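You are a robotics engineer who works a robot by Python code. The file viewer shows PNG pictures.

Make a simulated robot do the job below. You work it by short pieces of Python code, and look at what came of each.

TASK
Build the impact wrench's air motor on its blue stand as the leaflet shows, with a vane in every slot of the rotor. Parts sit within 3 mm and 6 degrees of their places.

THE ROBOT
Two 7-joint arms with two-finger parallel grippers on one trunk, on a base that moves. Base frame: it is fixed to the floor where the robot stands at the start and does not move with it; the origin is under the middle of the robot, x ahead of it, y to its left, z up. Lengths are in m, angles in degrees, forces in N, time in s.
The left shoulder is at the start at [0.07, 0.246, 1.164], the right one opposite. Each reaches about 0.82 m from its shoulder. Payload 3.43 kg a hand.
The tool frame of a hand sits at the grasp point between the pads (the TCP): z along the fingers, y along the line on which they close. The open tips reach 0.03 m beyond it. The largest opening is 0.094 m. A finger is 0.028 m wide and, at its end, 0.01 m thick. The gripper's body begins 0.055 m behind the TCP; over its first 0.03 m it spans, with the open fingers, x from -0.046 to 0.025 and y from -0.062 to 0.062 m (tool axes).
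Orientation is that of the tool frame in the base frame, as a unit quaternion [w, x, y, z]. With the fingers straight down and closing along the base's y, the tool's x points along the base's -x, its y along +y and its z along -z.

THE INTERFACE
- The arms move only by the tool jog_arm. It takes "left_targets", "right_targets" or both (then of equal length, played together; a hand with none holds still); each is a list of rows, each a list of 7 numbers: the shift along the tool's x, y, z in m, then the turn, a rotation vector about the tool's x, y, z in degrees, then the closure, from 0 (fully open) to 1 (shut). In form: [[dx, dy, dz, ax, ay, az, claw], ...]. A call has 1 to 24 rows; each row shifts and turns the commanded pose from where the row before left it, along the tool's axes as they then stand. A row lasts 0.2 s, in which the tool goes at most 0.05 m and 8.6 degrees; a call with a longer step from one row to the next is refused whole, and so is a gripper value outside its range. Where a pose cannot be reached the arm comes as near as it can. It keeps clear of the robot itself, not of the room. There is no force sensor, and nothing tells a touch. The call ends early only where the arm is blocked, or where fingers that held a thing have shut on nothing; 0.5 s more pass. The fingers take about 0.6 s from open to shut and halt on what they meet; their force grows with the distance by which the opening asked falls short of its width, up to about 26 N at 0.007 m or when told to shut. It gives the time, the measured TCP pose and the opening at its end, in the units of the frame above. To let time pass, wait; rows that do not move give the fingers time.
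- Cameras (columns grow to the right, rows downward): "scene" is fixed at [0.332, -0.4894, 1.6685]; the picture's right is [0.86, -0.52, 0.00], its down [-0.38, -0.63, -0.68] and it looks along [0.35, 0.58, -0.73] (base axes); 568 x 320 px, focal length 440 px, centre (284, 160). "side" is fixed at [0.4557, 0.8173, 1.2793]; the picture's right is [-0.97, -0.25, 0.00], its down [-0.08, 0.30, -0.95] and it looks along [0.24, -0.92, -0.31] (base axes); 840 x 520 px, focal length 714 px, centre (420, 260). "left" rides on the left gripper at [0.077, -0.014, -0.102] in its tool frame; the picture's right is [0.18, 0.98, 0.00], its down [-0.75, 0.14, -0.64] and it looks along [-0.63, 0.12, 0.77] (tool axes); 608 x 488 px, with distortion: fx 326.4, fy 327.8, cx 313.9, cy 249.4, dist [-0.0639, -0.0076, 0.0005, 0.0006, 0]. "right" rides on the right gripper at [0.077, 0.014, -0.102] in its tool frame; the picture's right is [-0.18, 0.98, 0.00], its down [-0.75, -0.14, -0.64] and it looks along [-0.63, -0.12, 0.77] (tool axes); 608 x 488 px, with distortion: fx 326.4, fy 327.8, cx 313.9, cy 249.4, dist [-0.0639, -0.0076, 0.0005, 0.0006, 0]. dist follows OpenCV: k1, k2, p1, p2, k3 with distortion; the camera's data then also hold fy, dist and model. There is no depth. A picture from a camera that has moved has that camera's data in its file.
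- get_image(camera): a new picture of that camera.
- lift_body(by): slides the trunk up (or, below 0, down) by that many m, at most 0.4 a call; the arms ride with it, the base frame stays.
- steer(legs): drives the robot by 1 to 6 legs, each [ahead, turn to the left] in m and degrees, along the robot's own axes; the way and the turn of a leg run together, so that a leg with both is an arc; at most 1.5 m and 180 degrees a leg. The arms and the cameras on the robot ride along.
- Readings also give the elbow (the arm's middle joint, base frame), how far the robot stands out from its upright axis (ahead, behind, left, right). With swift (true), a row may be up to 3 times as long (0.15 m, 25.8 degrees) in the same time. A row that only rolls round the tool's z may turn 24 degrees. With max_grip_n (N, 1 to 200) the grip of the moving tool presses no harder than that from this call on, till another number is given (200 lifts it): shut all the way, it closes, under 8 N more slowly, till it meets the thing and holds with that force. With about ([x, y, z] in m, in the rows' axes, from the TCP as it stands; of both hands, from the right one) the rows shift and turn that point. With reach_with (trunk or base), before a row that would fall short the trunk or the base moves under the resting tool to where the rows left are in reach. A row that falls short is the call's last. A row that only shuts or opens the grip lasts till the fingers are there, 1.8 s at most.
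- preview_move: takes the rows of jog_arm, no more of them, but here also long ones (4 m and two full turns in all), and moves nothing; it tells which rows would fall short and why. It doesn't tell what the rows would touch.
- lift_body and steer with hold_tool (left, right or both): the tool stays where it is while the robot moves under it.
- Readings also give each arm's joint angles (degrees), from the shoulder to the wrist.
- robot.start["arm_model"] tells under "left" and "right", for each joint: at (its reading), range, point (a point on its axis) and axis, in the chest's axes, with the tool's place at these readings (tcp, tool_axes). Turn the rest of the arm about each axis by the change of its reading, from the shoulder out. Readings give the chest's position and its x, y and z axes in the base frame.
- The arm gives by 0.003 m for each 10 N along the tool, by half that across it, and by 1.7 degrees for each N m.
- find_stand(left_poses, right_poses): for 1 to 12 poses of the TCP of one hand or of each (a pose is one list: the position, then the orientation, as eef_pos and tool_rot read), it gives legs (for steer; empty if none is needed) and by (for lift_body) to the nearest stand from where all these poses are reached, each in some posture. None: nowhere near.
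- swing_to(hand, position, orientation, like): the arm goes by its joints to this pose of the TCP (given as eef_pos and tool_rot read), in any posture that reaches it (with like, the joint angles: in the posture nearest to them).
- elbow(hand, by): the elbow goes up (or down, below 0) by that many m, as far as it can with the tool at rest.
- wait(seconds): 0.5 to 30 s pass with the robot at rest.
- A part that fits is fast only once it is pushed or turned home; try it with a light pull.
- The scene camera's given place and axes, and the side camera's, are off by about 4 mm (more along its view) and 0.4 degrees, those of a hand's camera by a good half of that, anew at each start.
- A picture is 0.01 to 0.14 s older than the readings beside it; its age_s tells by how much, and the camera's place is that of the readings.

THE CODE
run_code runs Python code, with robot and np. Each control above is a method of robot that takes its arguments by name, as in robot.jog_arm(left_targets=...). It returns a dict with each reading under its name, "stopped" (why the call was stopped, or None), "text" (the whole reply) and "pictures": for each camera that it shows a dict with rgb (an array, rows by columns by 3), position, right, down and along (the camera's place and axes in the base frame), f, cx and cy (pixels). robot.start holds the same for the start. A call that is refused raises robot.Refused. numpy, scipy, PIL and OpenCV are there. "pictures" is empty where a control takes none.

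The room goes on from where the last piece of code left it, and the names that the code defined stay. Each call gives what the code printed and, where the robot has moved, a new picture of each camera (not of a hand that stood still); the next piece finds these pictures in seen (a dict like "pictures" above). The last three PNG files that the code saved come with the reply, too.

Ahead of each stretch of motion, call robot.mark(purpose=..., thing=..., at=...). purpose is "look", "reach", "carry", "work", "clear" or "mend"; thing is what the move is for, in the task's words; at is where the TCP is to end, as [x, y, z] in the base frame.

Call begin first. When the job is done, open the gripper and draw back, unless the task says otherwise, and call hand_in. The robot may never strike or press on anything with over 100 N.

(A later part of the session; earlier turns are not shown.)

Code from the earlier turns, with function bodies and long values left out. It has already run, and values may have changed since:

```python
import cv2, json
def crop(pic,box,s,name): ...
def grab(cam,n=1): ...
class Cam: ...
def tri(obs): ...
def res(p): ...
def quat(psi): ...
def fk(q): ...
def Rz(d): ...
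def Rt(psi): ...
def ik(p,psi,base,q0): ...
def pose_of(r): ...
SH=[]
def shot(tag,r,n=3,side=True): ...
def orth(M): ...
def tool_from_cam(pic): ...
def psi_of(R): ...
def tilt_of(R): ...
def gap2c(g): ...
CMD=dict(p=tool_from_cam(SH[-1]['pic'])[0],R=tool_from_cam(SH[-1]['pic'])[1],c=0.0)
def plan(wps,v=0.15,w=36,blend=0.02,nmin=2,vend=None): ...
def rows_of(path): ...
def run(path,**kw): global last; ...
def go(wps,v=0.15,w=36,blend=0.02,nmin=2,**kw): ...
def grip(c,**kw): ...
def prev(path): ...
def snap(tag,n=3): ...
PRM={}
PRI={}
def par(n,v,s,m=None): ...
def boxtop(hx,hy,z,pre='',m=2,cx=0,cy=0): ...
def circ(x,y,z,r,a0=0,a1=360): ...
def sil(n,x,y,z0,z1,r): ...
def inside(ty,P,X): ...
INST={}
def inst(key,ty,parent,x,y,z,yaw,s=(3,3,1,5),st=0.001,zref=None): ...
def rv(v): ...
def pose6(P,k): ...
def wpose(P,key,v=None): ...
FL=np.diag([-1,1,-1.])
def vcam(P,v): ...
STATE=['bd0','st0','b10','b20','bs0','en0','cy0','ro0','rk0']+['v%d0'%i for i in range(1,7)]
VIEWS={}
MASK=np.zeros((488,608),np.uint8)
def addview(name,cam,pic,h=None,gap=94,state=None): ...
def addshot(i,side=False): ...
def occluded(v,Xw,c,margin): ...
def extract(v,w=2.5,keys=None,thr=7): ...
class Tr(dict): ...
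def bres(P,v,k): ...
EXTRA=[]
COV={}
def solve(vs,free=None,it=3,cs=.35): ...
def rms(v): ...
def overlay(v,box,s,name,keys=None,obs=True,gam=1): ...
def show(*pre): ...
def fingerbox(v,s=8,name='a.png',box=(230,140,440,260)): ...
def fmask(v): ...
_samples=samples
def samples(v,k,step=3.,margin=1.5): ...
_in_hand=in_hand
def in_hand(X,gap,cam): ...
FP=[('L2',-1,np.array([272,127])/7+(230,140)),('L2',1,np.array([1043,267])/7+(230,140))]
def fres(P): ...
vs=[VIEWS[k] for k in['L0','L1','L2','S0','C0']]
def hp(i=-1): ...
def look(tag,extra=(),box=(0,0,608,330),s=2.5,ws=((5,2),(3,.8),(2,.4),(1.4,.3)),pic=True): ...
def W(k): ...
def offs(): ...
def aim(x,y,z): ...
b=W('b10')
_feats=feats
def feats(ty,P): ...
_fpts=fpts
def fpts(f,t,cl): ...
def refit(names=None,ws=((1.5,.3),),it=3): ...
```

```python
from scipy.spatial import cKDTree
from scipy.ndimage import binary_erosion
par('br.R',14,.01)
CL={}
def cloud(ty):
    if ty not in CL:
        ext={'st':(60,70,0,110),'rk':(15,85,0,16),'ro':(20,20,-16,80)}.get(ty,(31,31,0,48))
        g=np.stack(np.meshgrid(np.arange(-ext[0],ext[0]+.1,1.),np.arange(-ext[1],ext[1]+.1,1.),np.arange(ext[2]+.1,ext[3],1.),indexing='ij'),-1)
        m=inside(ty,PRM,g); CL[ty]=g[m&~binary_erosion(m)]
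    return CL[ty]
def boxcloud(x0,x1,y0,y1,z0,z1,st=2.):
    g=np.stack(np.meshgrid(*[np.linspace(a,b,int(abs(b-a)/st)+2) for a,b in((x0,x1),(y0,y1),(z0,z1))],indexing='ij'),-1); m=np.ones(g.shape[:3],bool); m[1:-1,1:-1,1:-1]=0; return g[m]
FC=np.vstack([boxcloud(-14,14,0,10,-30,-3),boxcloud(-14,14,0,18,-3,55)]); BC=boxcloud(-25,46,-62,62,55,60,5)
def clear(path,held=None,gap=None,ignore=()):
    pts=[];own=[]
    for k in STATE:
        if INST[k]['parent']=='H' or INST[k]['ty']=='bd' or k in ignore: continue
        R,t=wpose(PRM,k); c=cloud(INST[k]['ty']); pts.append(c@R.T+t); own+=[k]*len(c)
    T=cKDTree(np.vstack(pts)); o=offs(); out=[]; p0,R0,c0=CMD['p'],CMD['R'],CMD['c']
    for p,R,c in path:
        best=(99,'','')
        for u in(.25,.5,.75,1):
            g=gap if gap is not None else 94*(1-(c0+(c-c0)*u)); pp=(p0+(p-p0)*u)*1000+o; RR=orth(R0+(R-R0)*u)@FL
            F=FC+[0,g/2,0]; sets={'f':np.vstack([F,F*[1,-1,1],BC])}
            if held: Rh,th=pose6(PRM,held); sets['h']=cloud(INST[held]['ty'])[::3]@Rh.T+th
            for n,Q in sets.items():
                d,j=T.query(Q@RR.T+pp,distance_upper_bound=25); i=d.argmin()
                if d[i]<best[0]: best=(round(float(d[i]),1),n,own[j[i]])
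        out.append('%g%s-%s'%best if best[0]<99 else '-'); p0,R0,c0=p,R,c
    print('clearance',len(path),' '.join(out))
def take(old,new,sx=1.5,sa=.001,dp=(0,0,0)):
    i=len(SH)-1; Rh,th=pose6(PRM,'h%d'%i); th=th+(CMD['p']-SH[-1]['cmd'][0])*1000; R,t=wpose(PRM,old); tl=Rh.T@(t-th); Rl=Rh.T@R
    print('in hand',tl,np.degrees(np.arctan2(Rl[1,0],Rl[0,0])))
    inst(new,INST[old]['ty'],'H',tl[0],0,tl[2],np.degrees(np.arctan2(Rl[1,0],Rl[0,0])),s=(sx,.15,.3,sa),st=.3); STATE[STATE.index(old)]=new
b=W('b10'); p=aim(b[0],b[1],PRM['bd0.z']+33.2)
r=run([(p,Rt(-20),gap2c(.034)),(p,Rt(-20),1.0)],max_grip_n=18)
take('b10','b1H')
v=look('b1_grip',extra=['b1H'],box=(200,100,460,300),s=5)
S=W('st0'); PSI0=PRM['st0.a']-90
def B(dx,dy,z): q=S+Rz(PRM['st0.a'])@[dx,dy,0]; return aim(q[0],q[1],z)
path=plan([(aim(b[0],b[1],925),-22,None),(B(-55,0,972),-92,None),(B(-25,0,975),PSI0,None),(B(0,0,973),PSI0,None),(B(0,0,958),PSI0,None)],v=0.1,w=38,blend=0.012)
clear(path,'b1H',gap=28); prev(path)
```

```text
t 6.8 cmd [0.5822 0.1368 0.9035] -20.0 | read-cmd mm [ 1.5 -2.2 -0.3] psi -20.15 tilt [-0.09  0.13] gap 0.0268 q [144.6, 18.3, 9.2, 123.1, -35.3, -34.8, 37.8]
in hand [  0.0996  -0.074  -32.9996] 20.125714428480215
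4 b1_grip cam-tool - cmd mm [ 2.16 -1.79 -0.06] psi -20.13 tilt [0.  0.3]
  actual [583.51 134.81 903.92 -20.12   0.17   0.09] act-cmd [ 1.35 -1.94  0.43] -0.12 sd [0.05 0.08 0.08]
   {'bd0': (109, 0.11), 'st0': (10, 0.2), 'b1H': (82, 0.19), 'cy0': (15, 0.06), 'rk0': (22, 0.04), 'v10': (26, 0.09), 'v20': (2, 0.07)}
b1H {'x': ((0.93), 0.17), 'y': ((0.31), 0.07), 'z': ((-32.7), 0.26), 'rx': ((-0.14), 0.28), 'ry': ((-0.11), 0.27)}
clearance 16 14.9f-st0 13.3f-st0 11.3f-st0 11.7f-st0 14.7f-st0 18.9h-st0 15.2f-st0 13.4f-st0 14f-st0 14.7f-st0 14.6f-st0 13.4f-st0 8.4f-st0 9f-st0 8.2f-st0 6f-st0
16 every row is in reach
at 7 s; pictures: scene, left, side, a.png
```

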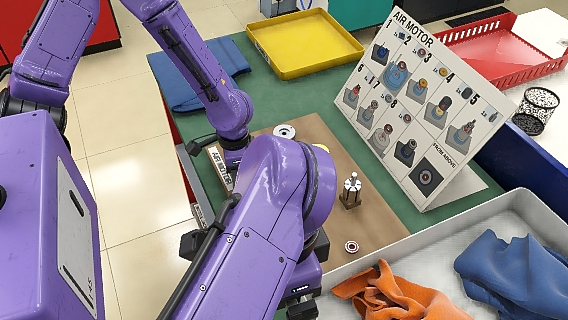

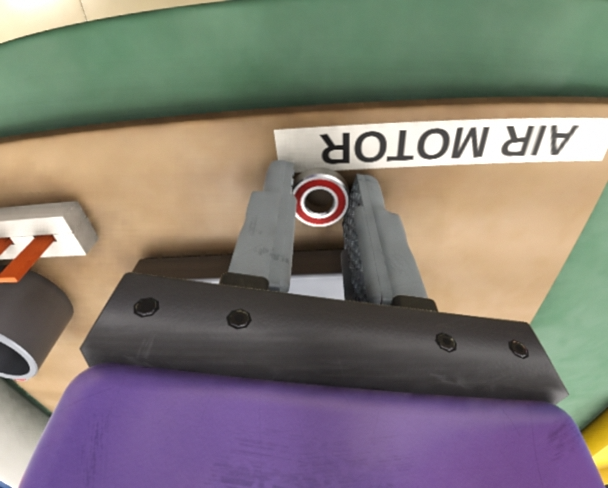

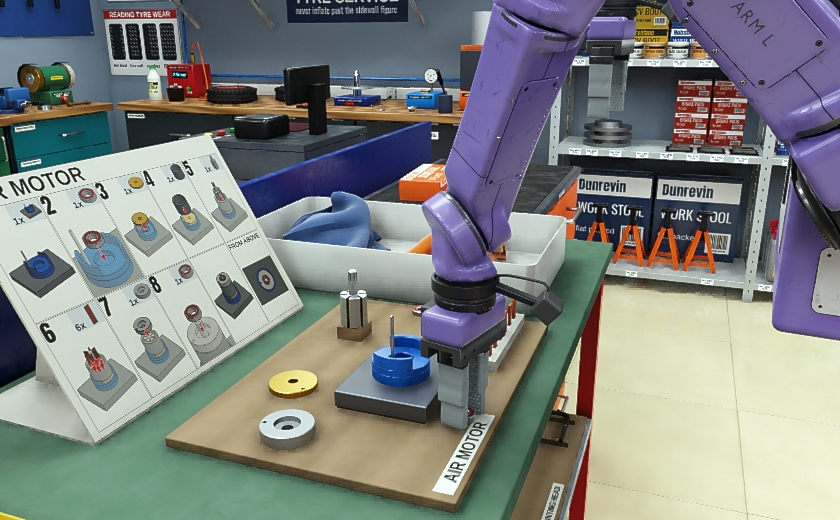

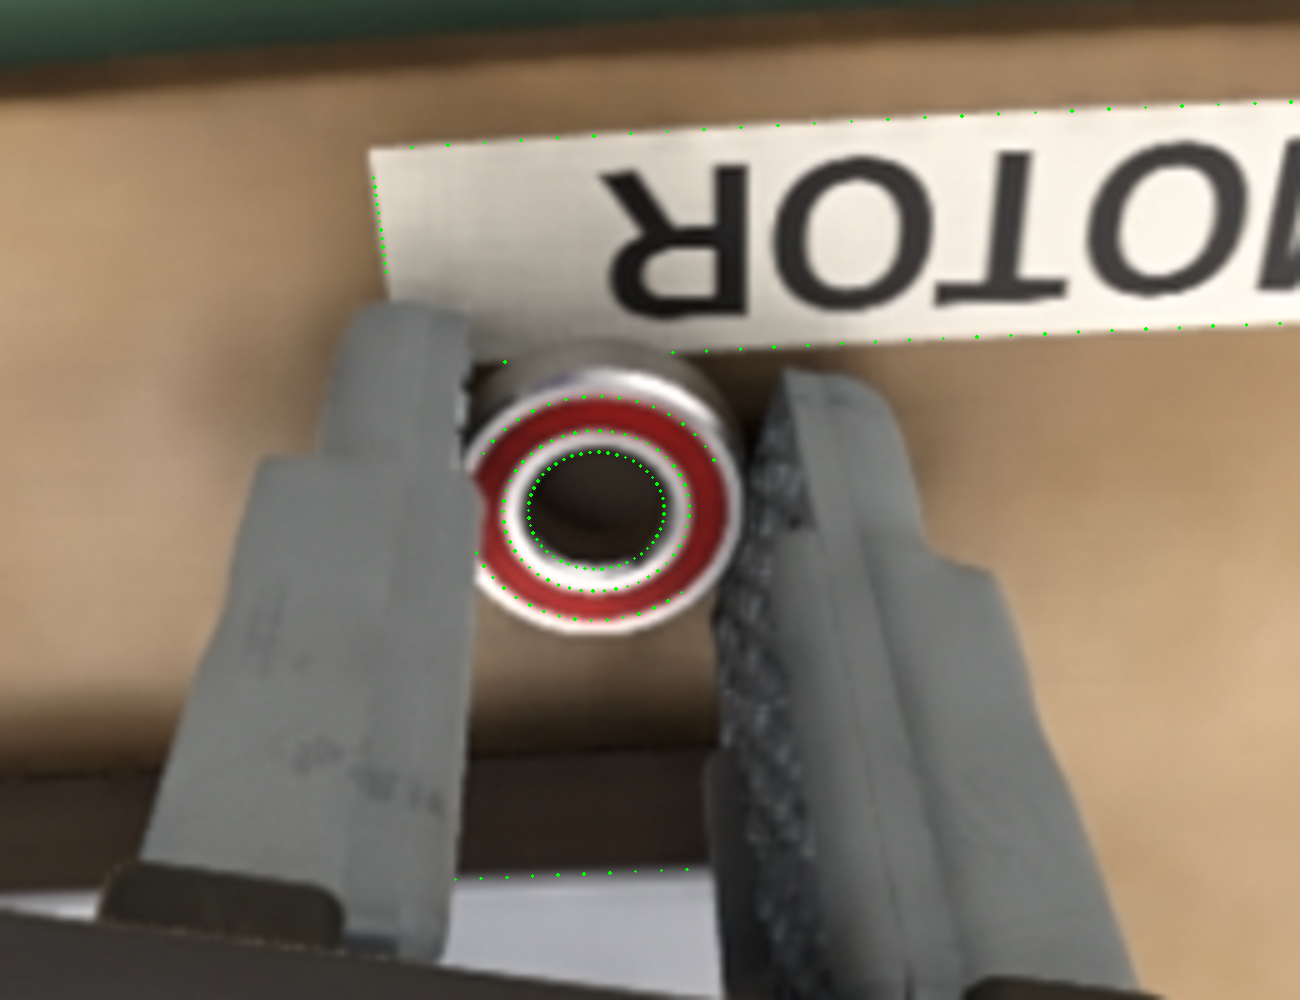

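```python
robot.mark(purpose='carry',thing='first bearing',at=[S[0]/1e3,S[1]/1e3,0.945])
r=run(path)
v=look('b1_over',extra=['b1H'])
```

```text
t 10.4 cmd [0.6655 0.0907 0.9576] -96.06 | read-cmd mm [ 1.4 -0.1  0.5] psi -96.0 tilt [ 0.22 -0.42] gap 0.0268 q [132.4, 32.4, 32.4, 103.1, -38.7, -66.2, -24.0]
5 b1_over cam-tool - cmd mm [ 0.76 -0.82 -0.22] psi -96.0 tilt [ 0.23 -0.39]
  actual [667.01  90.1  957.91 -96.01  -0.33  -0.18] act-cmd [ 1.49 -0.55  0.33] 0.05 sd [0.04 0.06 0.06]
   {'bd0': (45, 0.28), 'st0': (276, 0.22), 'b1H': (65, 0.27), 'bs0': (67, 0.18), 'rk0': (18, 0.11), 'v10': (5, 0.08)}
b1H {'x': ((0.96), 0.19), 'y': ((0.27), 0.07), 'z': ((-32.77), 0.27), 'rx': ((-0.11), 0.28), 'ry': ((-0.1), 0.27)}
at 10 s; pictures: scene, left, side, a.png
```

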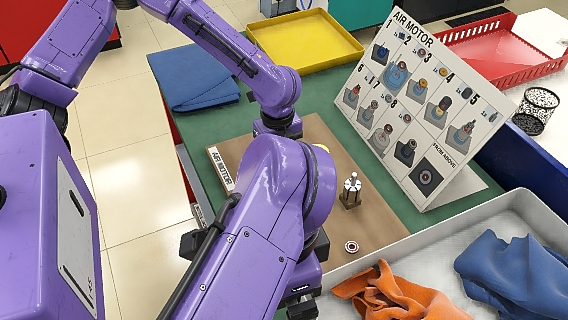

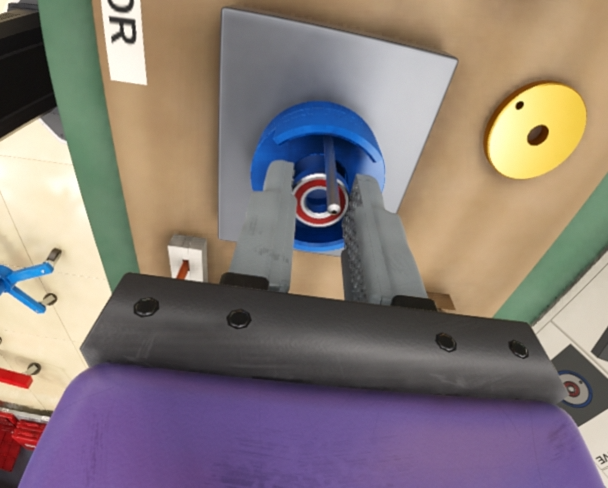

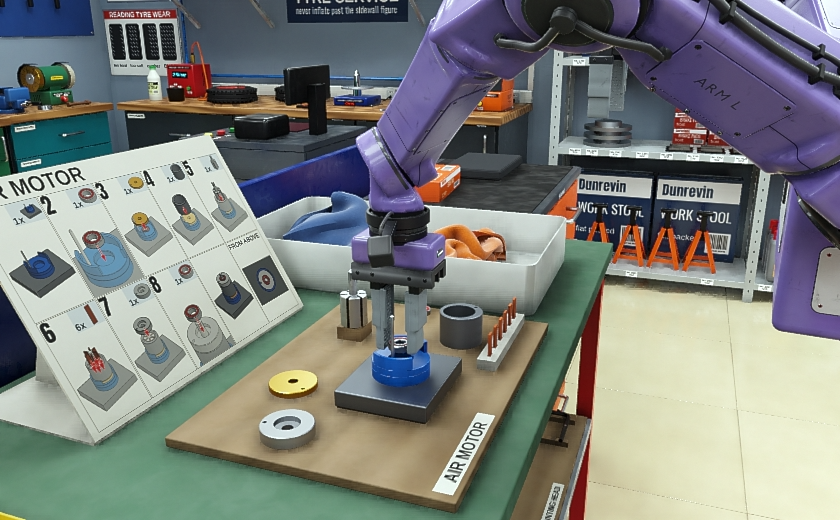

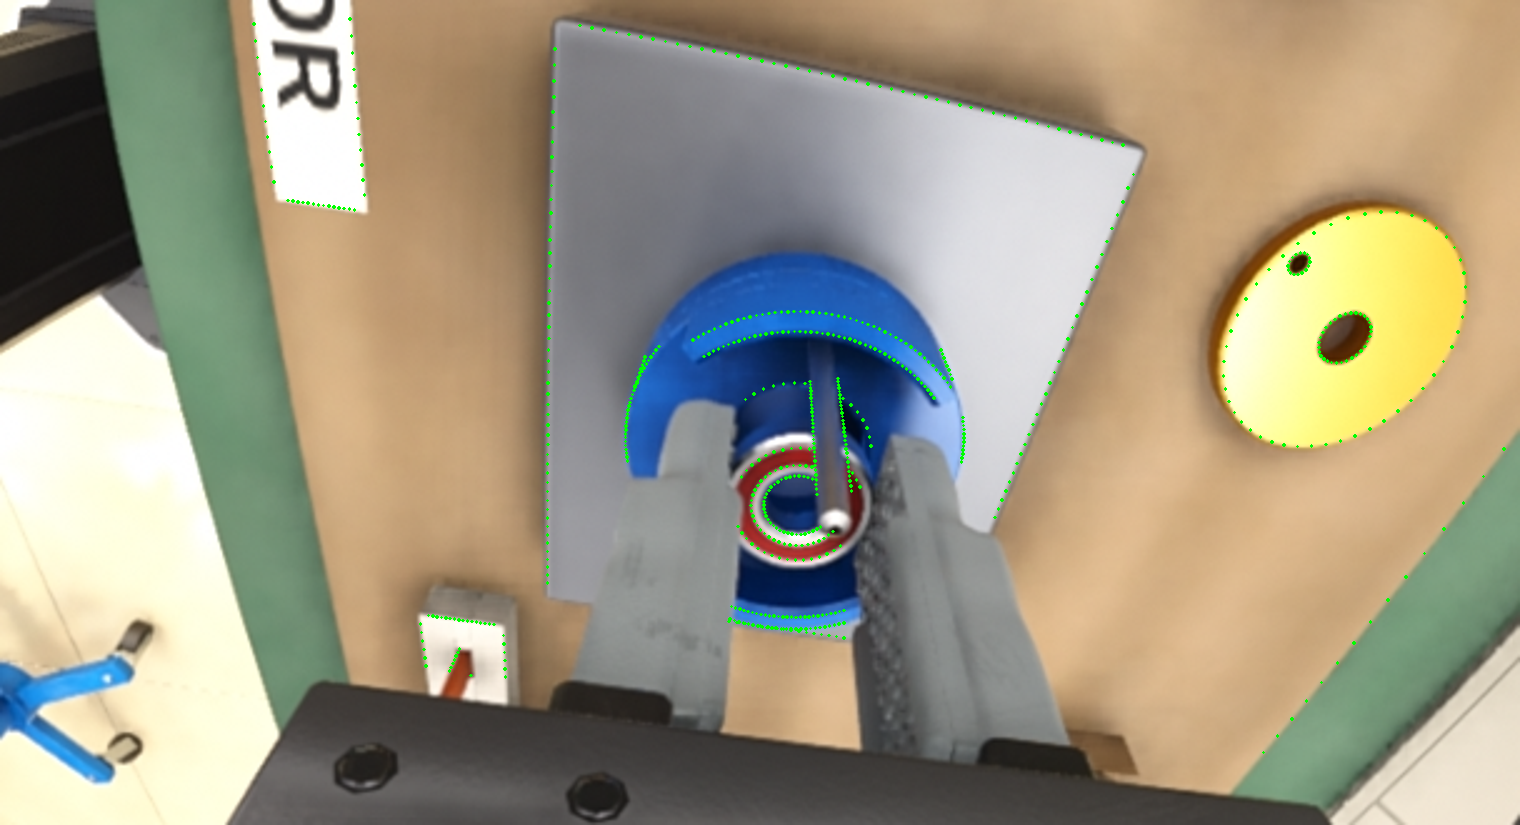

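```python
par('st.pin',24,.1); par('pin.d',24,.1)
refit(ws=((2,.4),(1.4,.3)))
print(rms(VIEWS['L5']))
show('left','st','br','bs','pin','bd0','st0','b1H','h5','fg')
print('bearing',W('b1H'),'pocket',W('st0')+[0,0,PRM['st.zs']])
overlay(VIEWS['L5'],(240,90,400,260),7,'a.png',gam=.6)
overlay(VIEWS['S5'],(360,310,440,395),14,'b.png',keys=['st0','b1H'],gam=.8)
crop(VIEWS['L5']['rgb'],(300,160,370,230),14,'c.png')
```

```text
{'bd0': (45, 0.08), 'st0': (278, 0.13), 'b1H': (67, 0.12), 'bs0': (67, 0.09), 'rk0': (18, 0.05), 'v10': (5, 0.06)}
left {'tx': ((-0.49), 0.28), 'ty': ((-2.0), 0.21), 'tz': ((-0.36), 0.5), 'wx': ((0.02), 0.05), 'wy': ((-0.16), 0.07), 'wz': ((-0.08), 0.08), 'bias': ((0.27), 0.03)}
st {'hx': ((53.91), 0.08), 'hy': ((63.77), 0.09), 'h': ((20.94), 0.14), 'R': ((33.88), 0.05), 'zs': ((42.6), 0.17), 'rp': ((15.38), 0.09), 'dp': (8.0, 0.0), 'ri': ((30.76), 0.06), 'zw': ((56.55), 0.17), 'pin': ((23.98), 0.09), 'px': ((-0.02), 0.04), 'rpin': ((2.06), 0.04), 'zp': ((102.01), 2.0)}
br {'h': ((8.21), 0.18), 'r': ((6.22), 0.05), 'r1': ((8.47), 0.03), 'r2': ((11.88), 0.04)}
bs {'R': ((28.16), 0.08), 'h': ((8.42), 0.19), 'r': ((6.28), 0.06), 'rh': ((2.32), 0.05)}
pin {'d': ((23.95), 0.06)}
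bd0 {'x': ((696.05), 2.5), 'y': ((45.31), 0.44), 'z': ((870.45), 0.54), 'a': ((-6.09), 0.1)}
st0 {'x': ((666.83), 0.32), 'y': ((88.56), 0.27), 'a': ((-6.14), 0.1)}
b1H {'x': ((0.64), 0.26), 'y': ((0.17), 0.12), 'z': ((-32.83), 0.28), 'rx': ((-0.1), 0.27), 'ry': ((-0.03), 0.27)}
h5 {'x': ((667.17), 0.31), 'y': ((90.06), 0.31), 'z': ((957.68), 0.24), 'a': ((-96.01), 0.04), 'rx': ((-0.39), 0.06), 'ry': ((-0.2), 0.05)}
fg {'d': ((0.95), 0.2)}
bearing [667.3808  89.1824 924.8545] pocket [666.8274  88.5608 913.0436]
at 10 s; pictures: a.png, b.png, c.png
```

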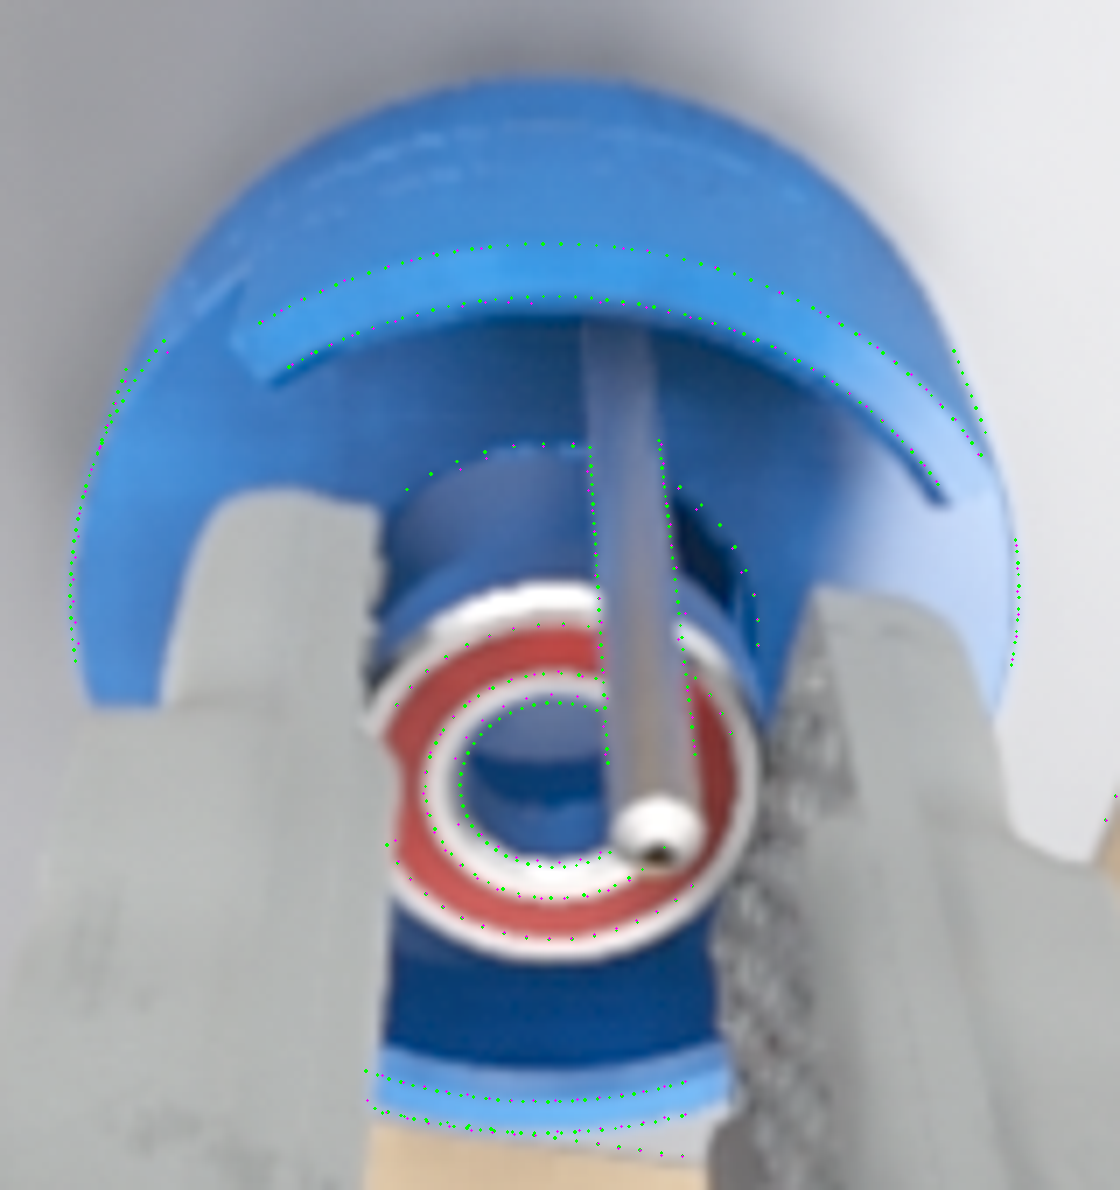

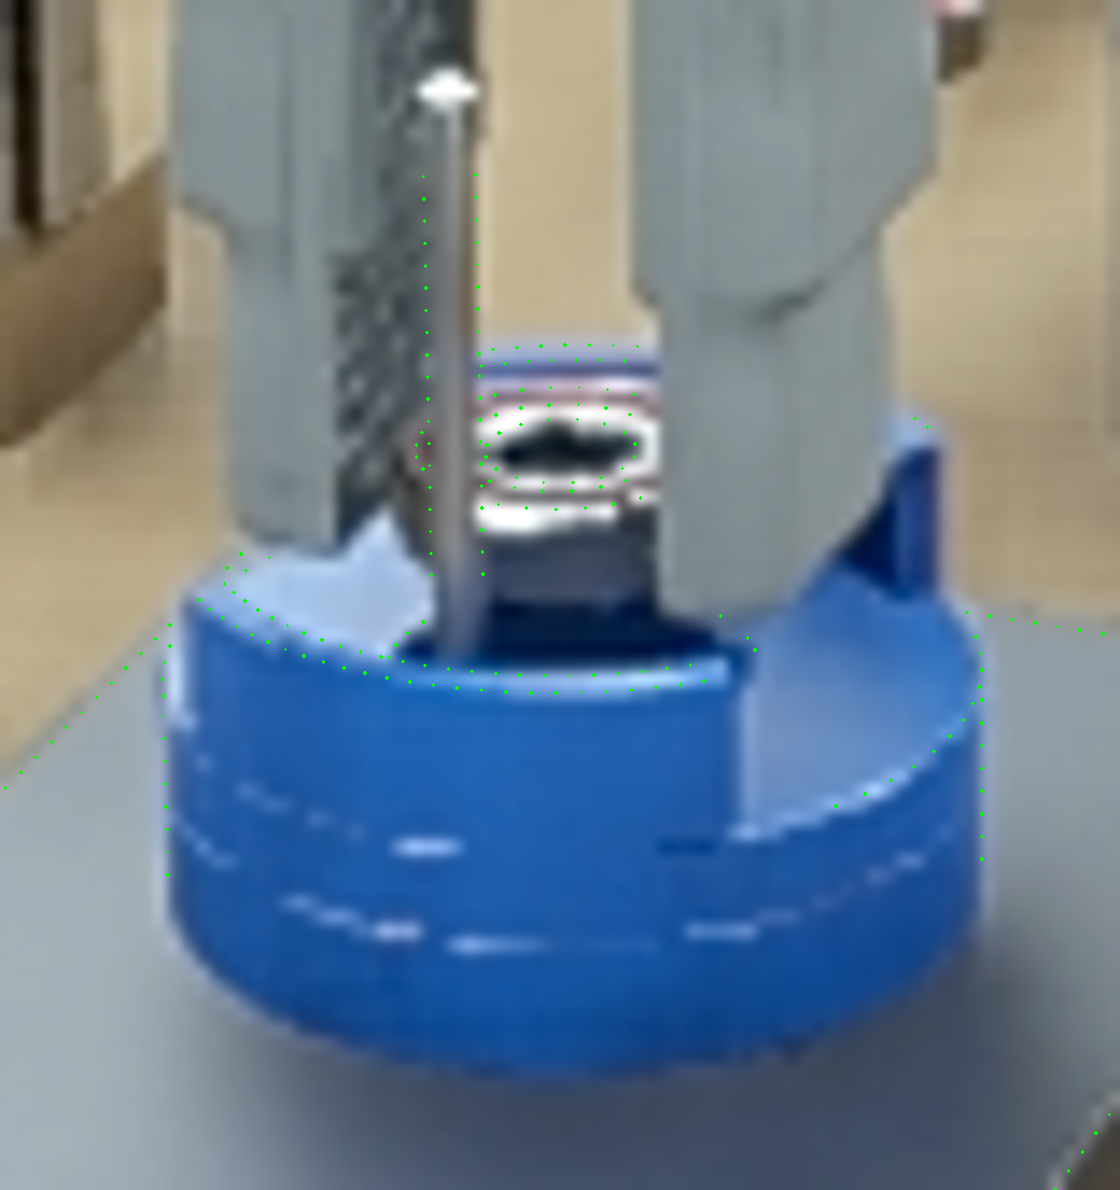

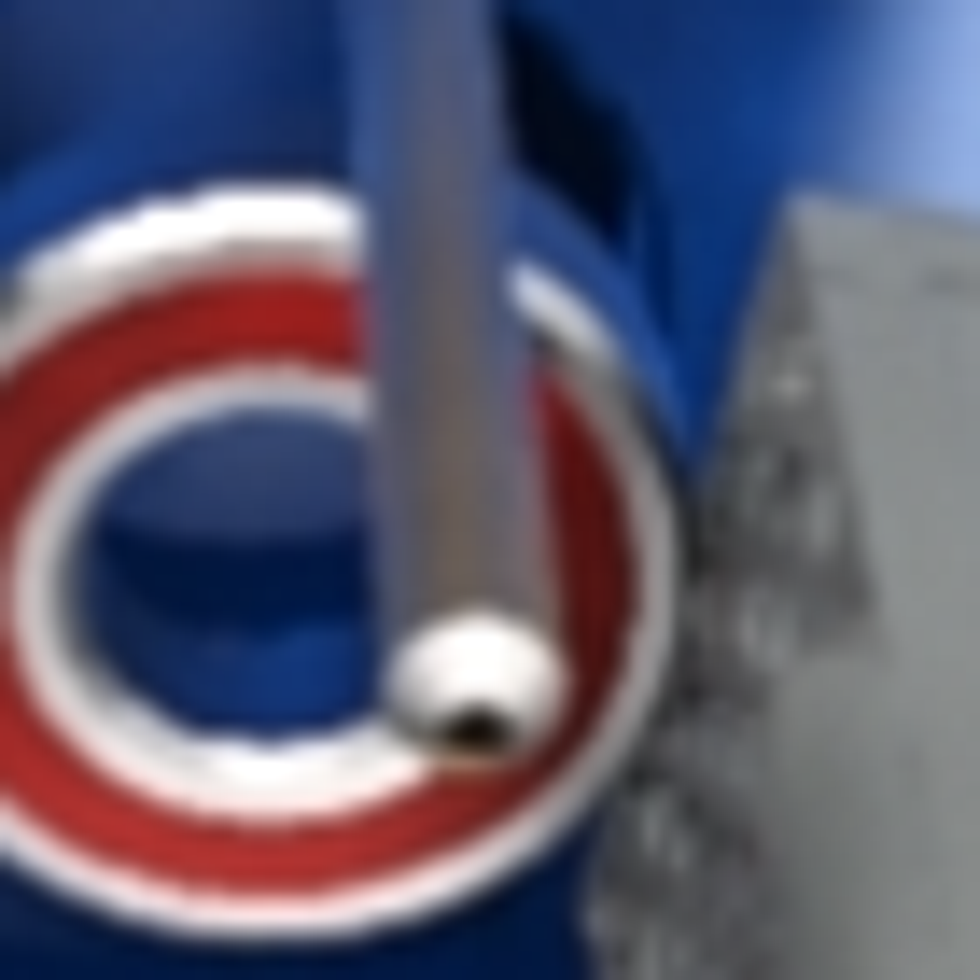

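```python
def rel(d,v=0.04,R=None,c=None,nmin=2,**kw): return go([(CMD['p']+np.array(d)/1000,R,c)],v=v,nmin=nmin,**kw)
S=W('st0'); seat=S+[0,0,PRM['st.zs']]
d=seat+[0,0,1.2]-W('b1H'); print(d)
r=rel(d)
v=look('b1_mouth',extra=['b1H'],box=(200,60,460,300),s=5)
print('err',W('b1H')-seat)
```

```text
[ -0.5534  -0.6215 -10.6109]
t 11.4 cmd [0.665 0.09  0.947] -96.06 | read-cmd mm [ 1.1 -1.2 -1.1] psi -96.0 tilt [ 0.22 -0.42] gap 0.0268 q [131.3, 31.9, 31.9, 103.2, -39.9, -64.4, -24.0]
6 b1_mouth cam-tool - cmd mm [ 1.16 -1.57 -0.31] psi -95.97 tilt [ 0.12 -0.32]
  actual [666.    89.49 946.47 -95.97  -0.31  -0.19] act-cmd [ 1.03 -0.55 -0.5 ] 0.08 sd [0.03 0.04 0.05]
   {'bd0': (42, 0.07), 'st0': (266, 0.14), 'b1H': (62, 0.13), 'bs0': (65, 0.13), 'rk0': (12, 0.09)}
b1H {'x': ((0.69), 0.18), 'y': ((0.14), 0.07), 'z': ((-32.93), 0.27), 'rx': ((-0.08), 0.28), 'ry': ((-0.02), 0.26)}
err [-0.6585  0.0473  0.5007]
at 11 s; pictures: scene, left, side, a.png
```

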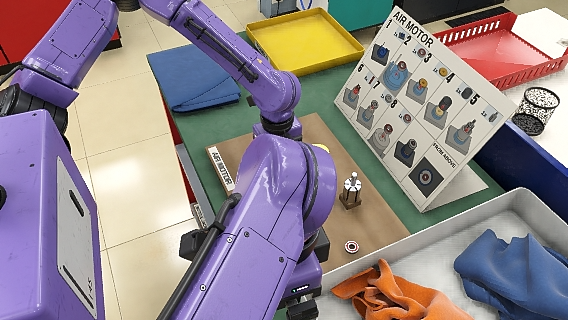

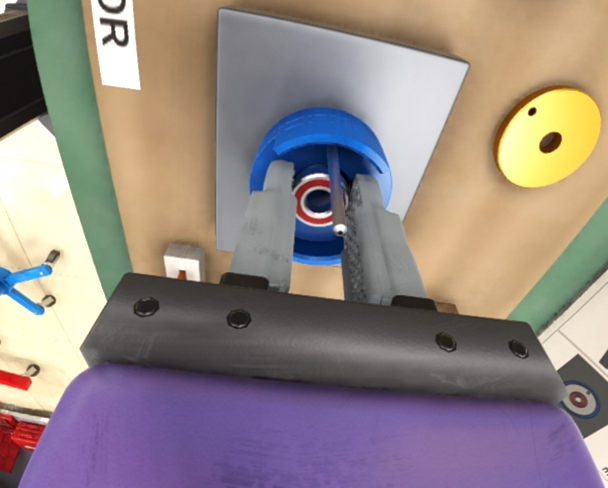

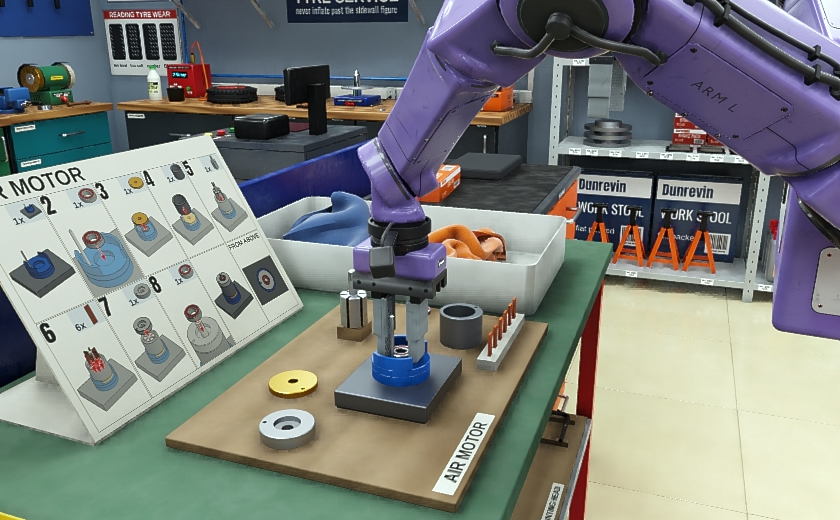

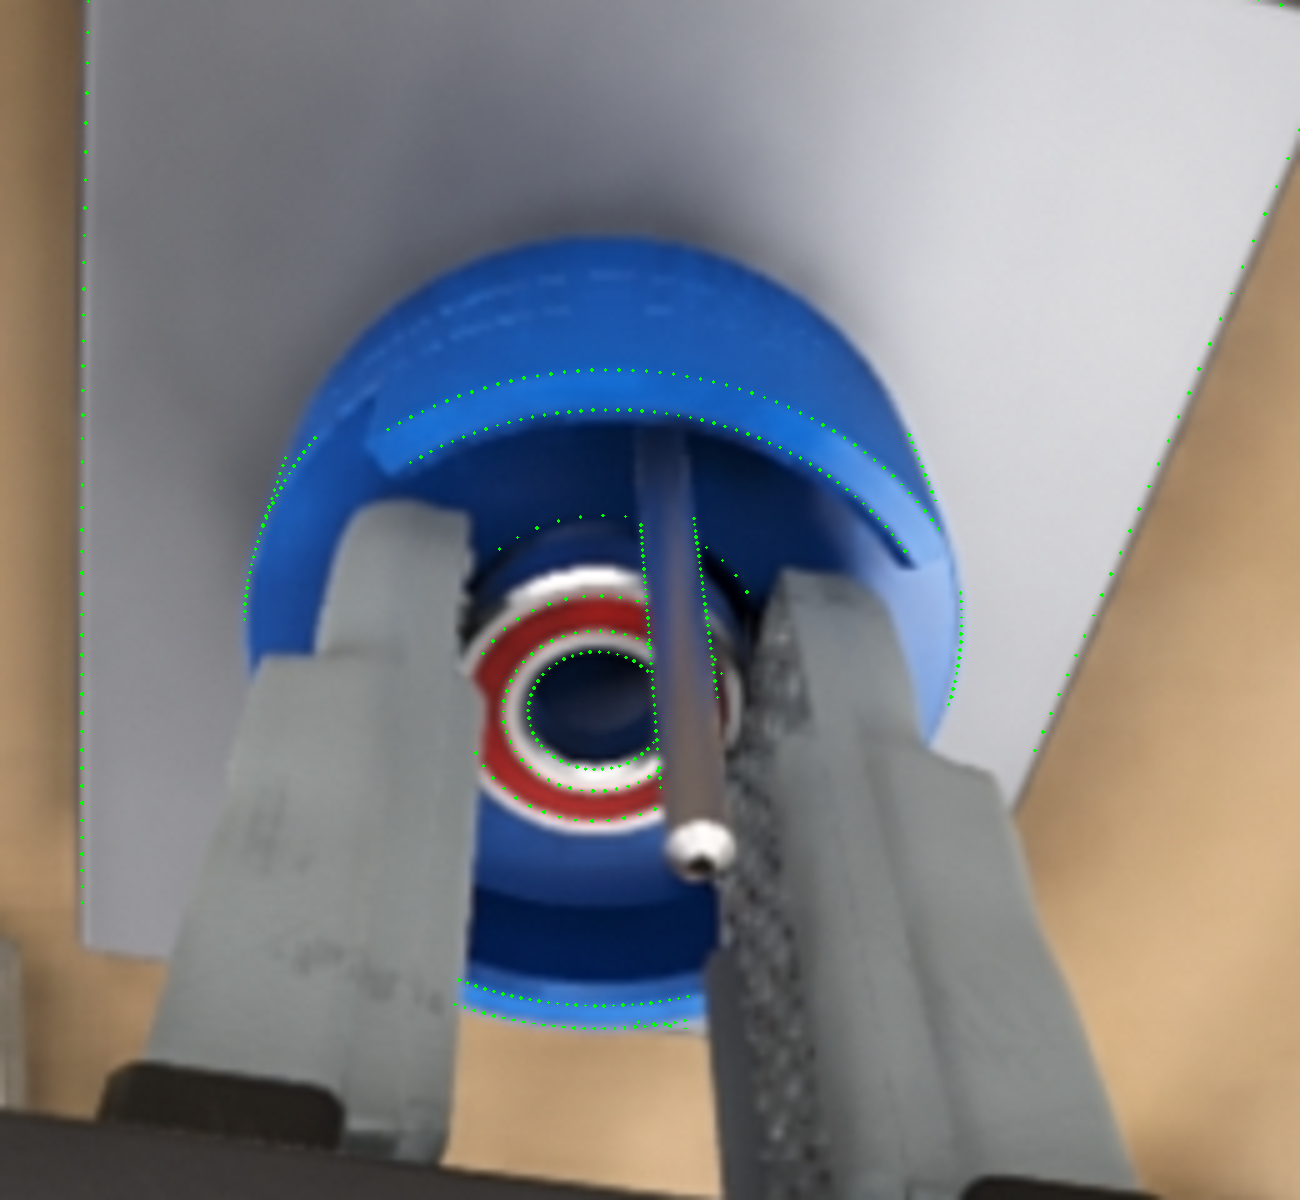

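```python
r=rel([0.55,-0.05,-3.0])
v=look('b1_in',extra=['b1H'],box=(200,60,460,300),s=5)
print('err',W('b1H')-seat)
```

```text
t 11.9 cmd [0.6655 0.09   0.944 ] -96.06 | read-cmd mm [-0.  -1.5  0.8] psi -96.0 tilt [ 0.22 -0.42] gap 0.0268 q [131.0, 31.8, 31.9, 103.1, -40.1, -64.1, -24.0]
7 b1_in cam-tool - cmd mm [ 0.25 -1.32  1.09] psi -96.01 tilt [ 0.12 -0.32]
  actual [666.01  89.37 944.29 -95.97  -0.3   -0.17] act-cmd [ 0.49 -0.62  0.33] 0.09 sd [0.03 0.04 0.05]
   {'bd0': (41, 0.06), 'st0': (273, 0.16), 'b1H': (62, 0.14), 'bs0': (62, 0.16), 'rk0': (11, 0.06)}
b1H {'x': ((0.68), 0.18), 'y': ((0.14), 0.07), 'z': ((-32.92), 0.27), 'rx': ((-0.09), 0.28), 'ry': ((-0.03), 0.26)}
err [-0.6565 -0.0609 -1.6622]
at 12 s; pictures: scene, side, a.png
```

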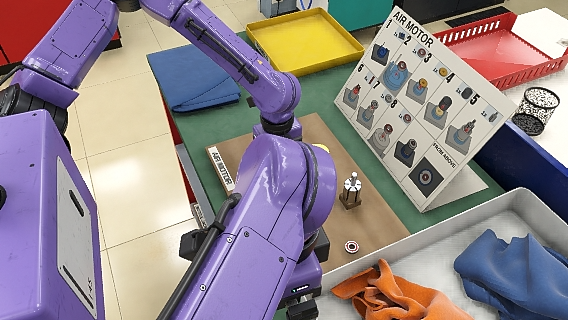

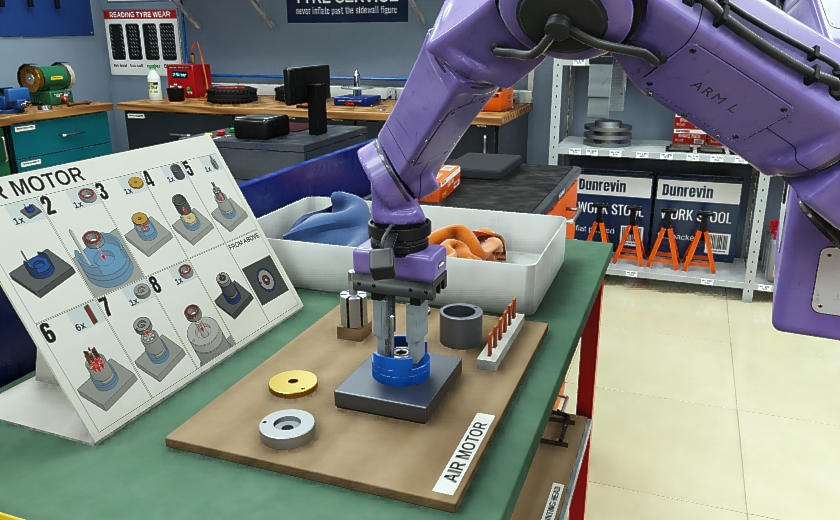

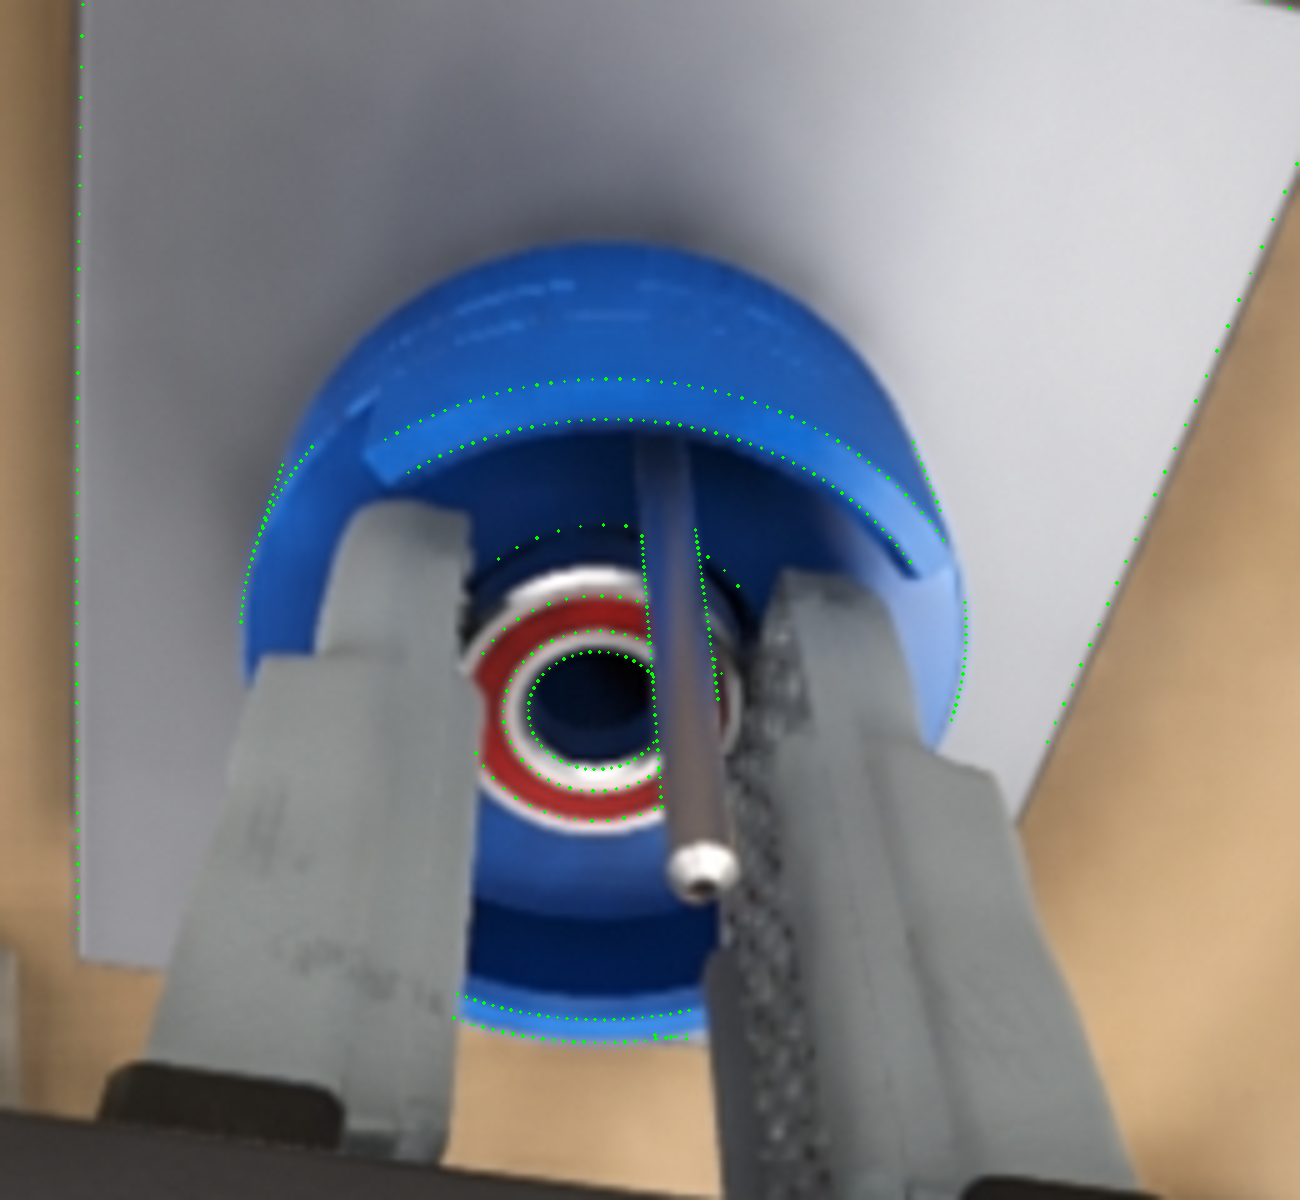

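```python
p=CMD['p']+np.array([.6,0,-1.0])/1000
r=run([(p,CMD['R'],1.0),(p,CMD['R'],1.0),(p,CMD['R'],gap2c(.034))])
inst('b11','br','st0',0,0,PRM['st.zs']-8,0,s=(.4,.4,4,.001),st=2); STATE[STATE.index('b1H')]='b11'
v=look('b1_rel',extra=['b11'],box=(200,60,460,300),s=5)
print('err',W('b11')-seat)
overlay(VIEWS['S8'],(360,310,440,395),12,'b.png',keys=[],gam=.8)
```

```text
t 13.0 cmd [0.6661 0.09   0.943 ] -96.06 | read-cmd mm [ 0.3 -0.6  0.8] psi -96.0 tilt [ 0.07 -0.25] gap 0.0337 q [130.8, 31.7, 31.9, 102.7, -39.9, -64.3, -24.2]
8 b1_rel cam-tool - cmd mm [-0.03 -0.65  2.14] psi -96.04 tilt [ 0.04 -0.21]
  actual [666.92  89.58 944.27 -95.98  -0.16  -0.11] act-cmd [ 0.81 -0.41  1.31] 0.07 sd [0.03 0.04 0.05]
   {'bd0': (41, 0.1), 'st0': (289, 0.16), 'b11': (68, 0.14), 'bs0': (65, 0.11), 'rk0': (10, 0.16)}
b11 {'x': ((-0.24), 0.15), 'y': ((0.14), 0.33), 'z': ((34.43), 0.49), 'rx': ((0.02), 0.67), 'ry': ((0.24), 1.0)}
err [-0.2199  0.161  -8.1644]
at 13 s; pictures: scene, left, side, a.png, b.png
```

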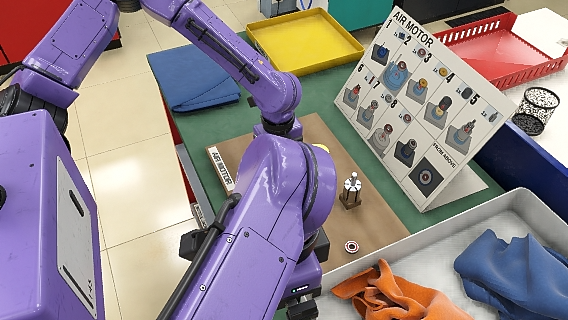

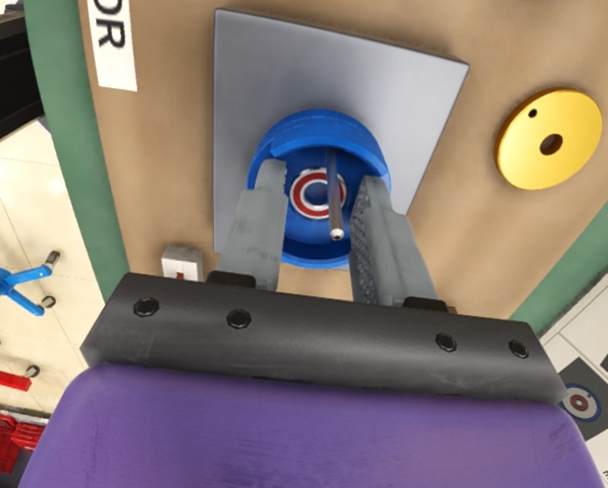

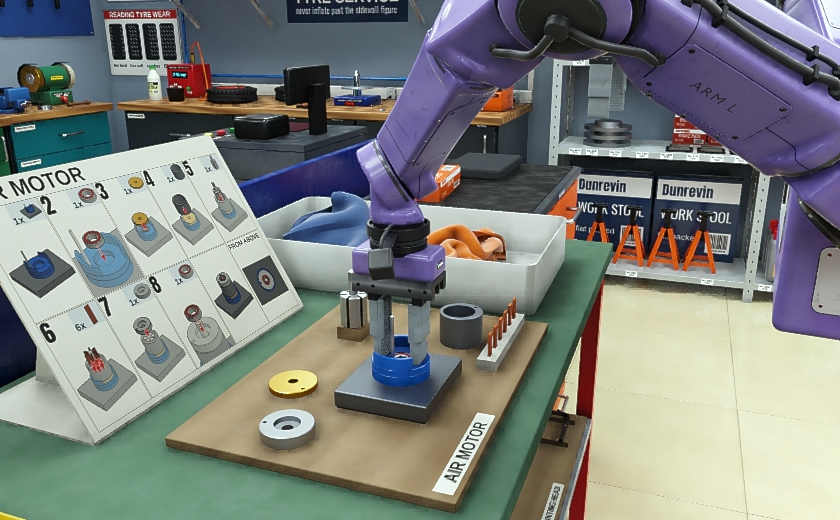

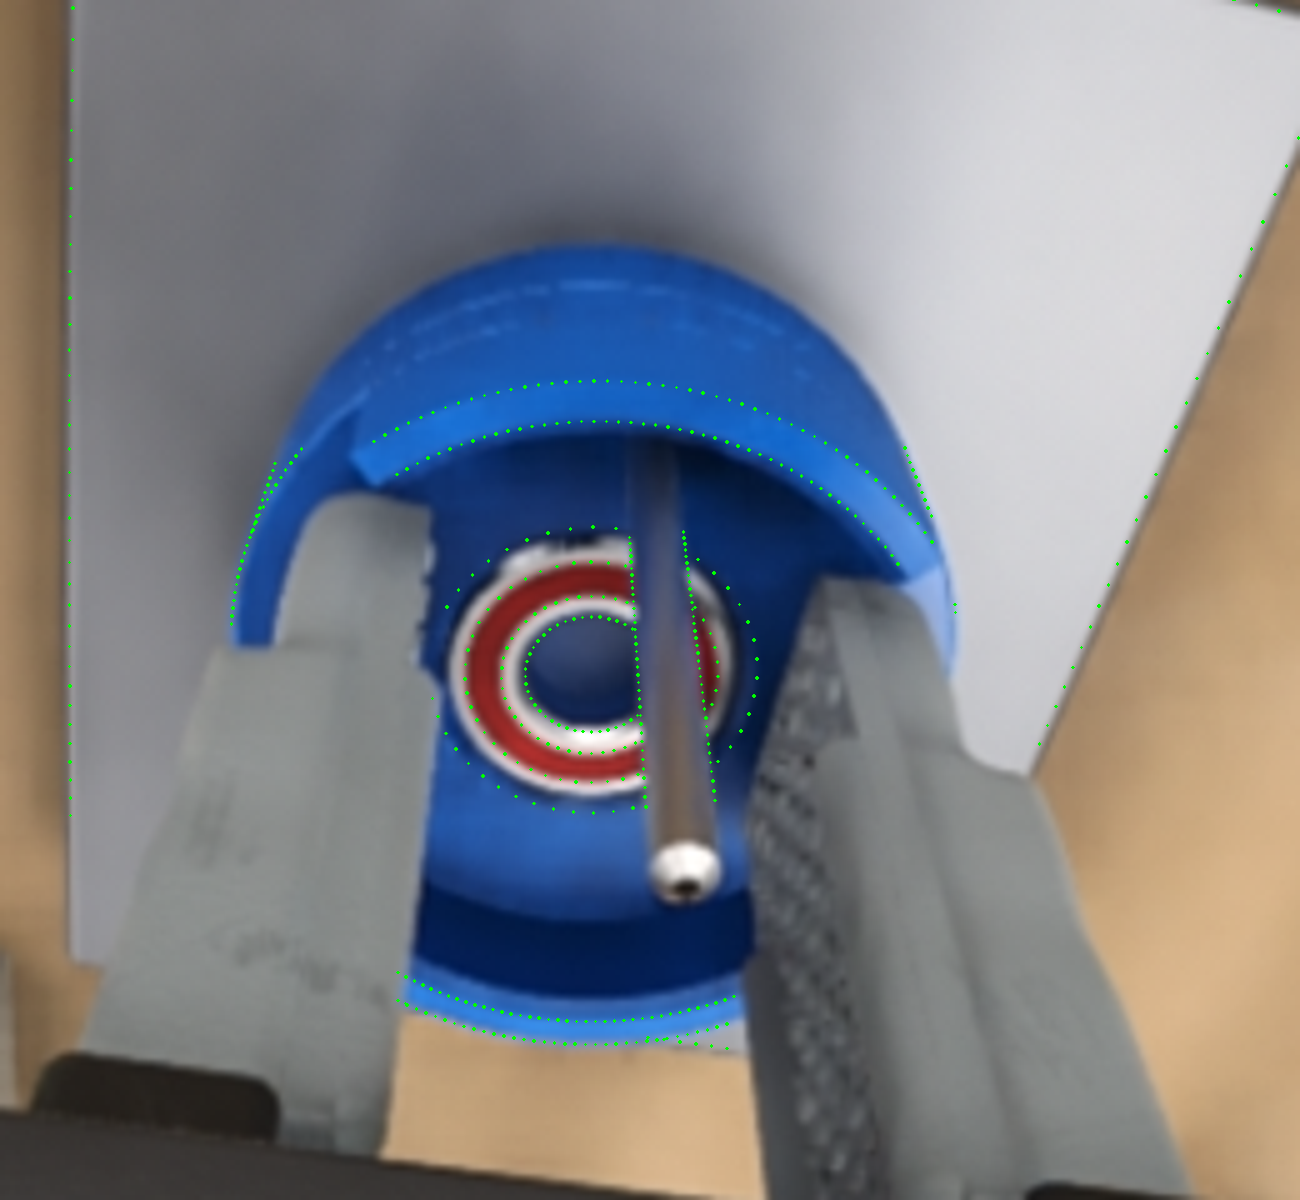

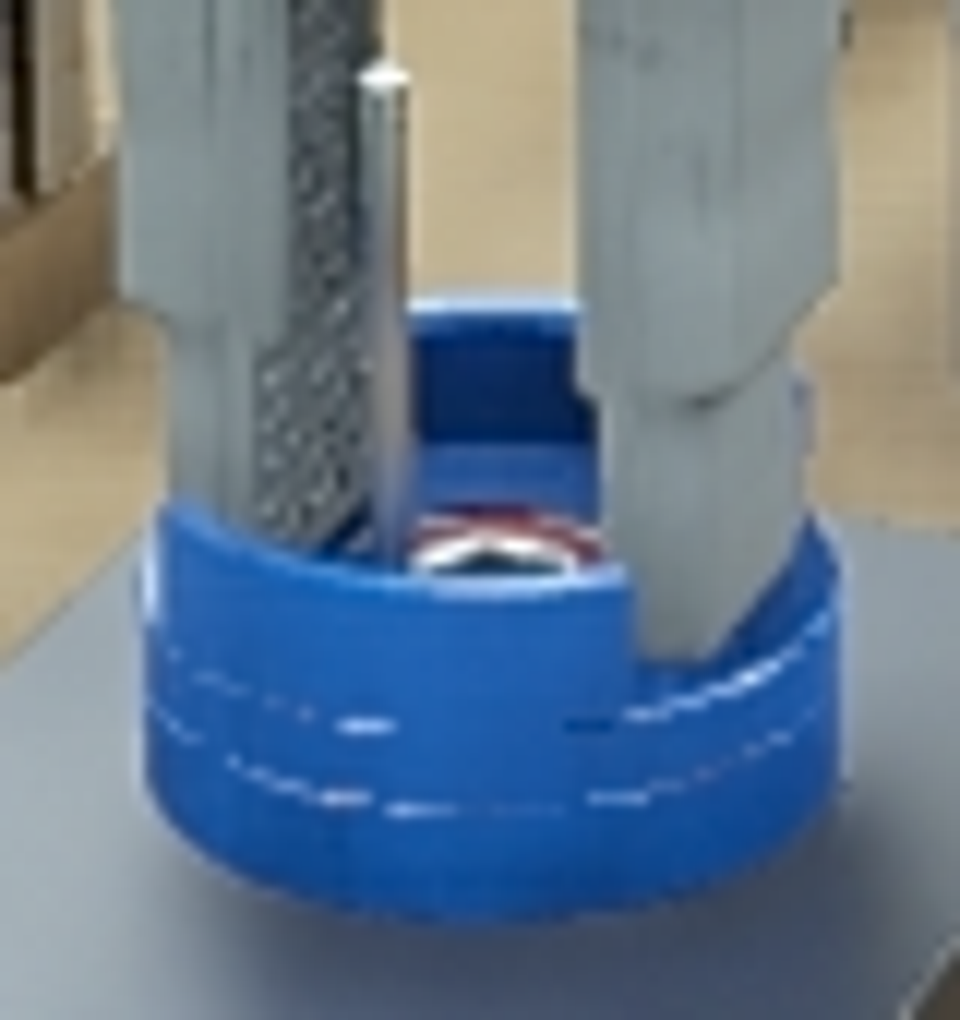

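```python
b=W('bs0'); PSI0=PRM['st0.a']-90; psb=PSI0+PRM['bs0.a']-PRM['st0.a']; print(b,psb)
def aimn(x,y,z,o=(1.2,-0.8,0.2)): return (np.array([x,y,z])-o)/1000
def B(dx,dy,z): q=S+Rz(PRM['st0.a'])@[dx,dy,0]; return aimn(q[0],q[1],z)
path=plan([(B(0,0,972),PSI0,gap2c(.036)),(B(45,-2,985),PSI0+3,gap2c(.04)),(aimn(b[0]-15,b[1]-5,965),psb-10,gap2c(.072)),(aimn(b[0],b[1],935),psb,gap2c(.072))],v=0.12,w=38,blend=0.015)
clear(path); prev(path)
```

```text
[793.2565 112.0038 870.4476] -38.46764393952688
clearance 13 3.1f-st0 5.2f-st0 10.1f-st0 10f-st0 14f-st0 18.9f-st0 23.3f-st0 24.1f-st0 - - - - -
13 every row is in reach
at 13 s; pictures: scene, side
```

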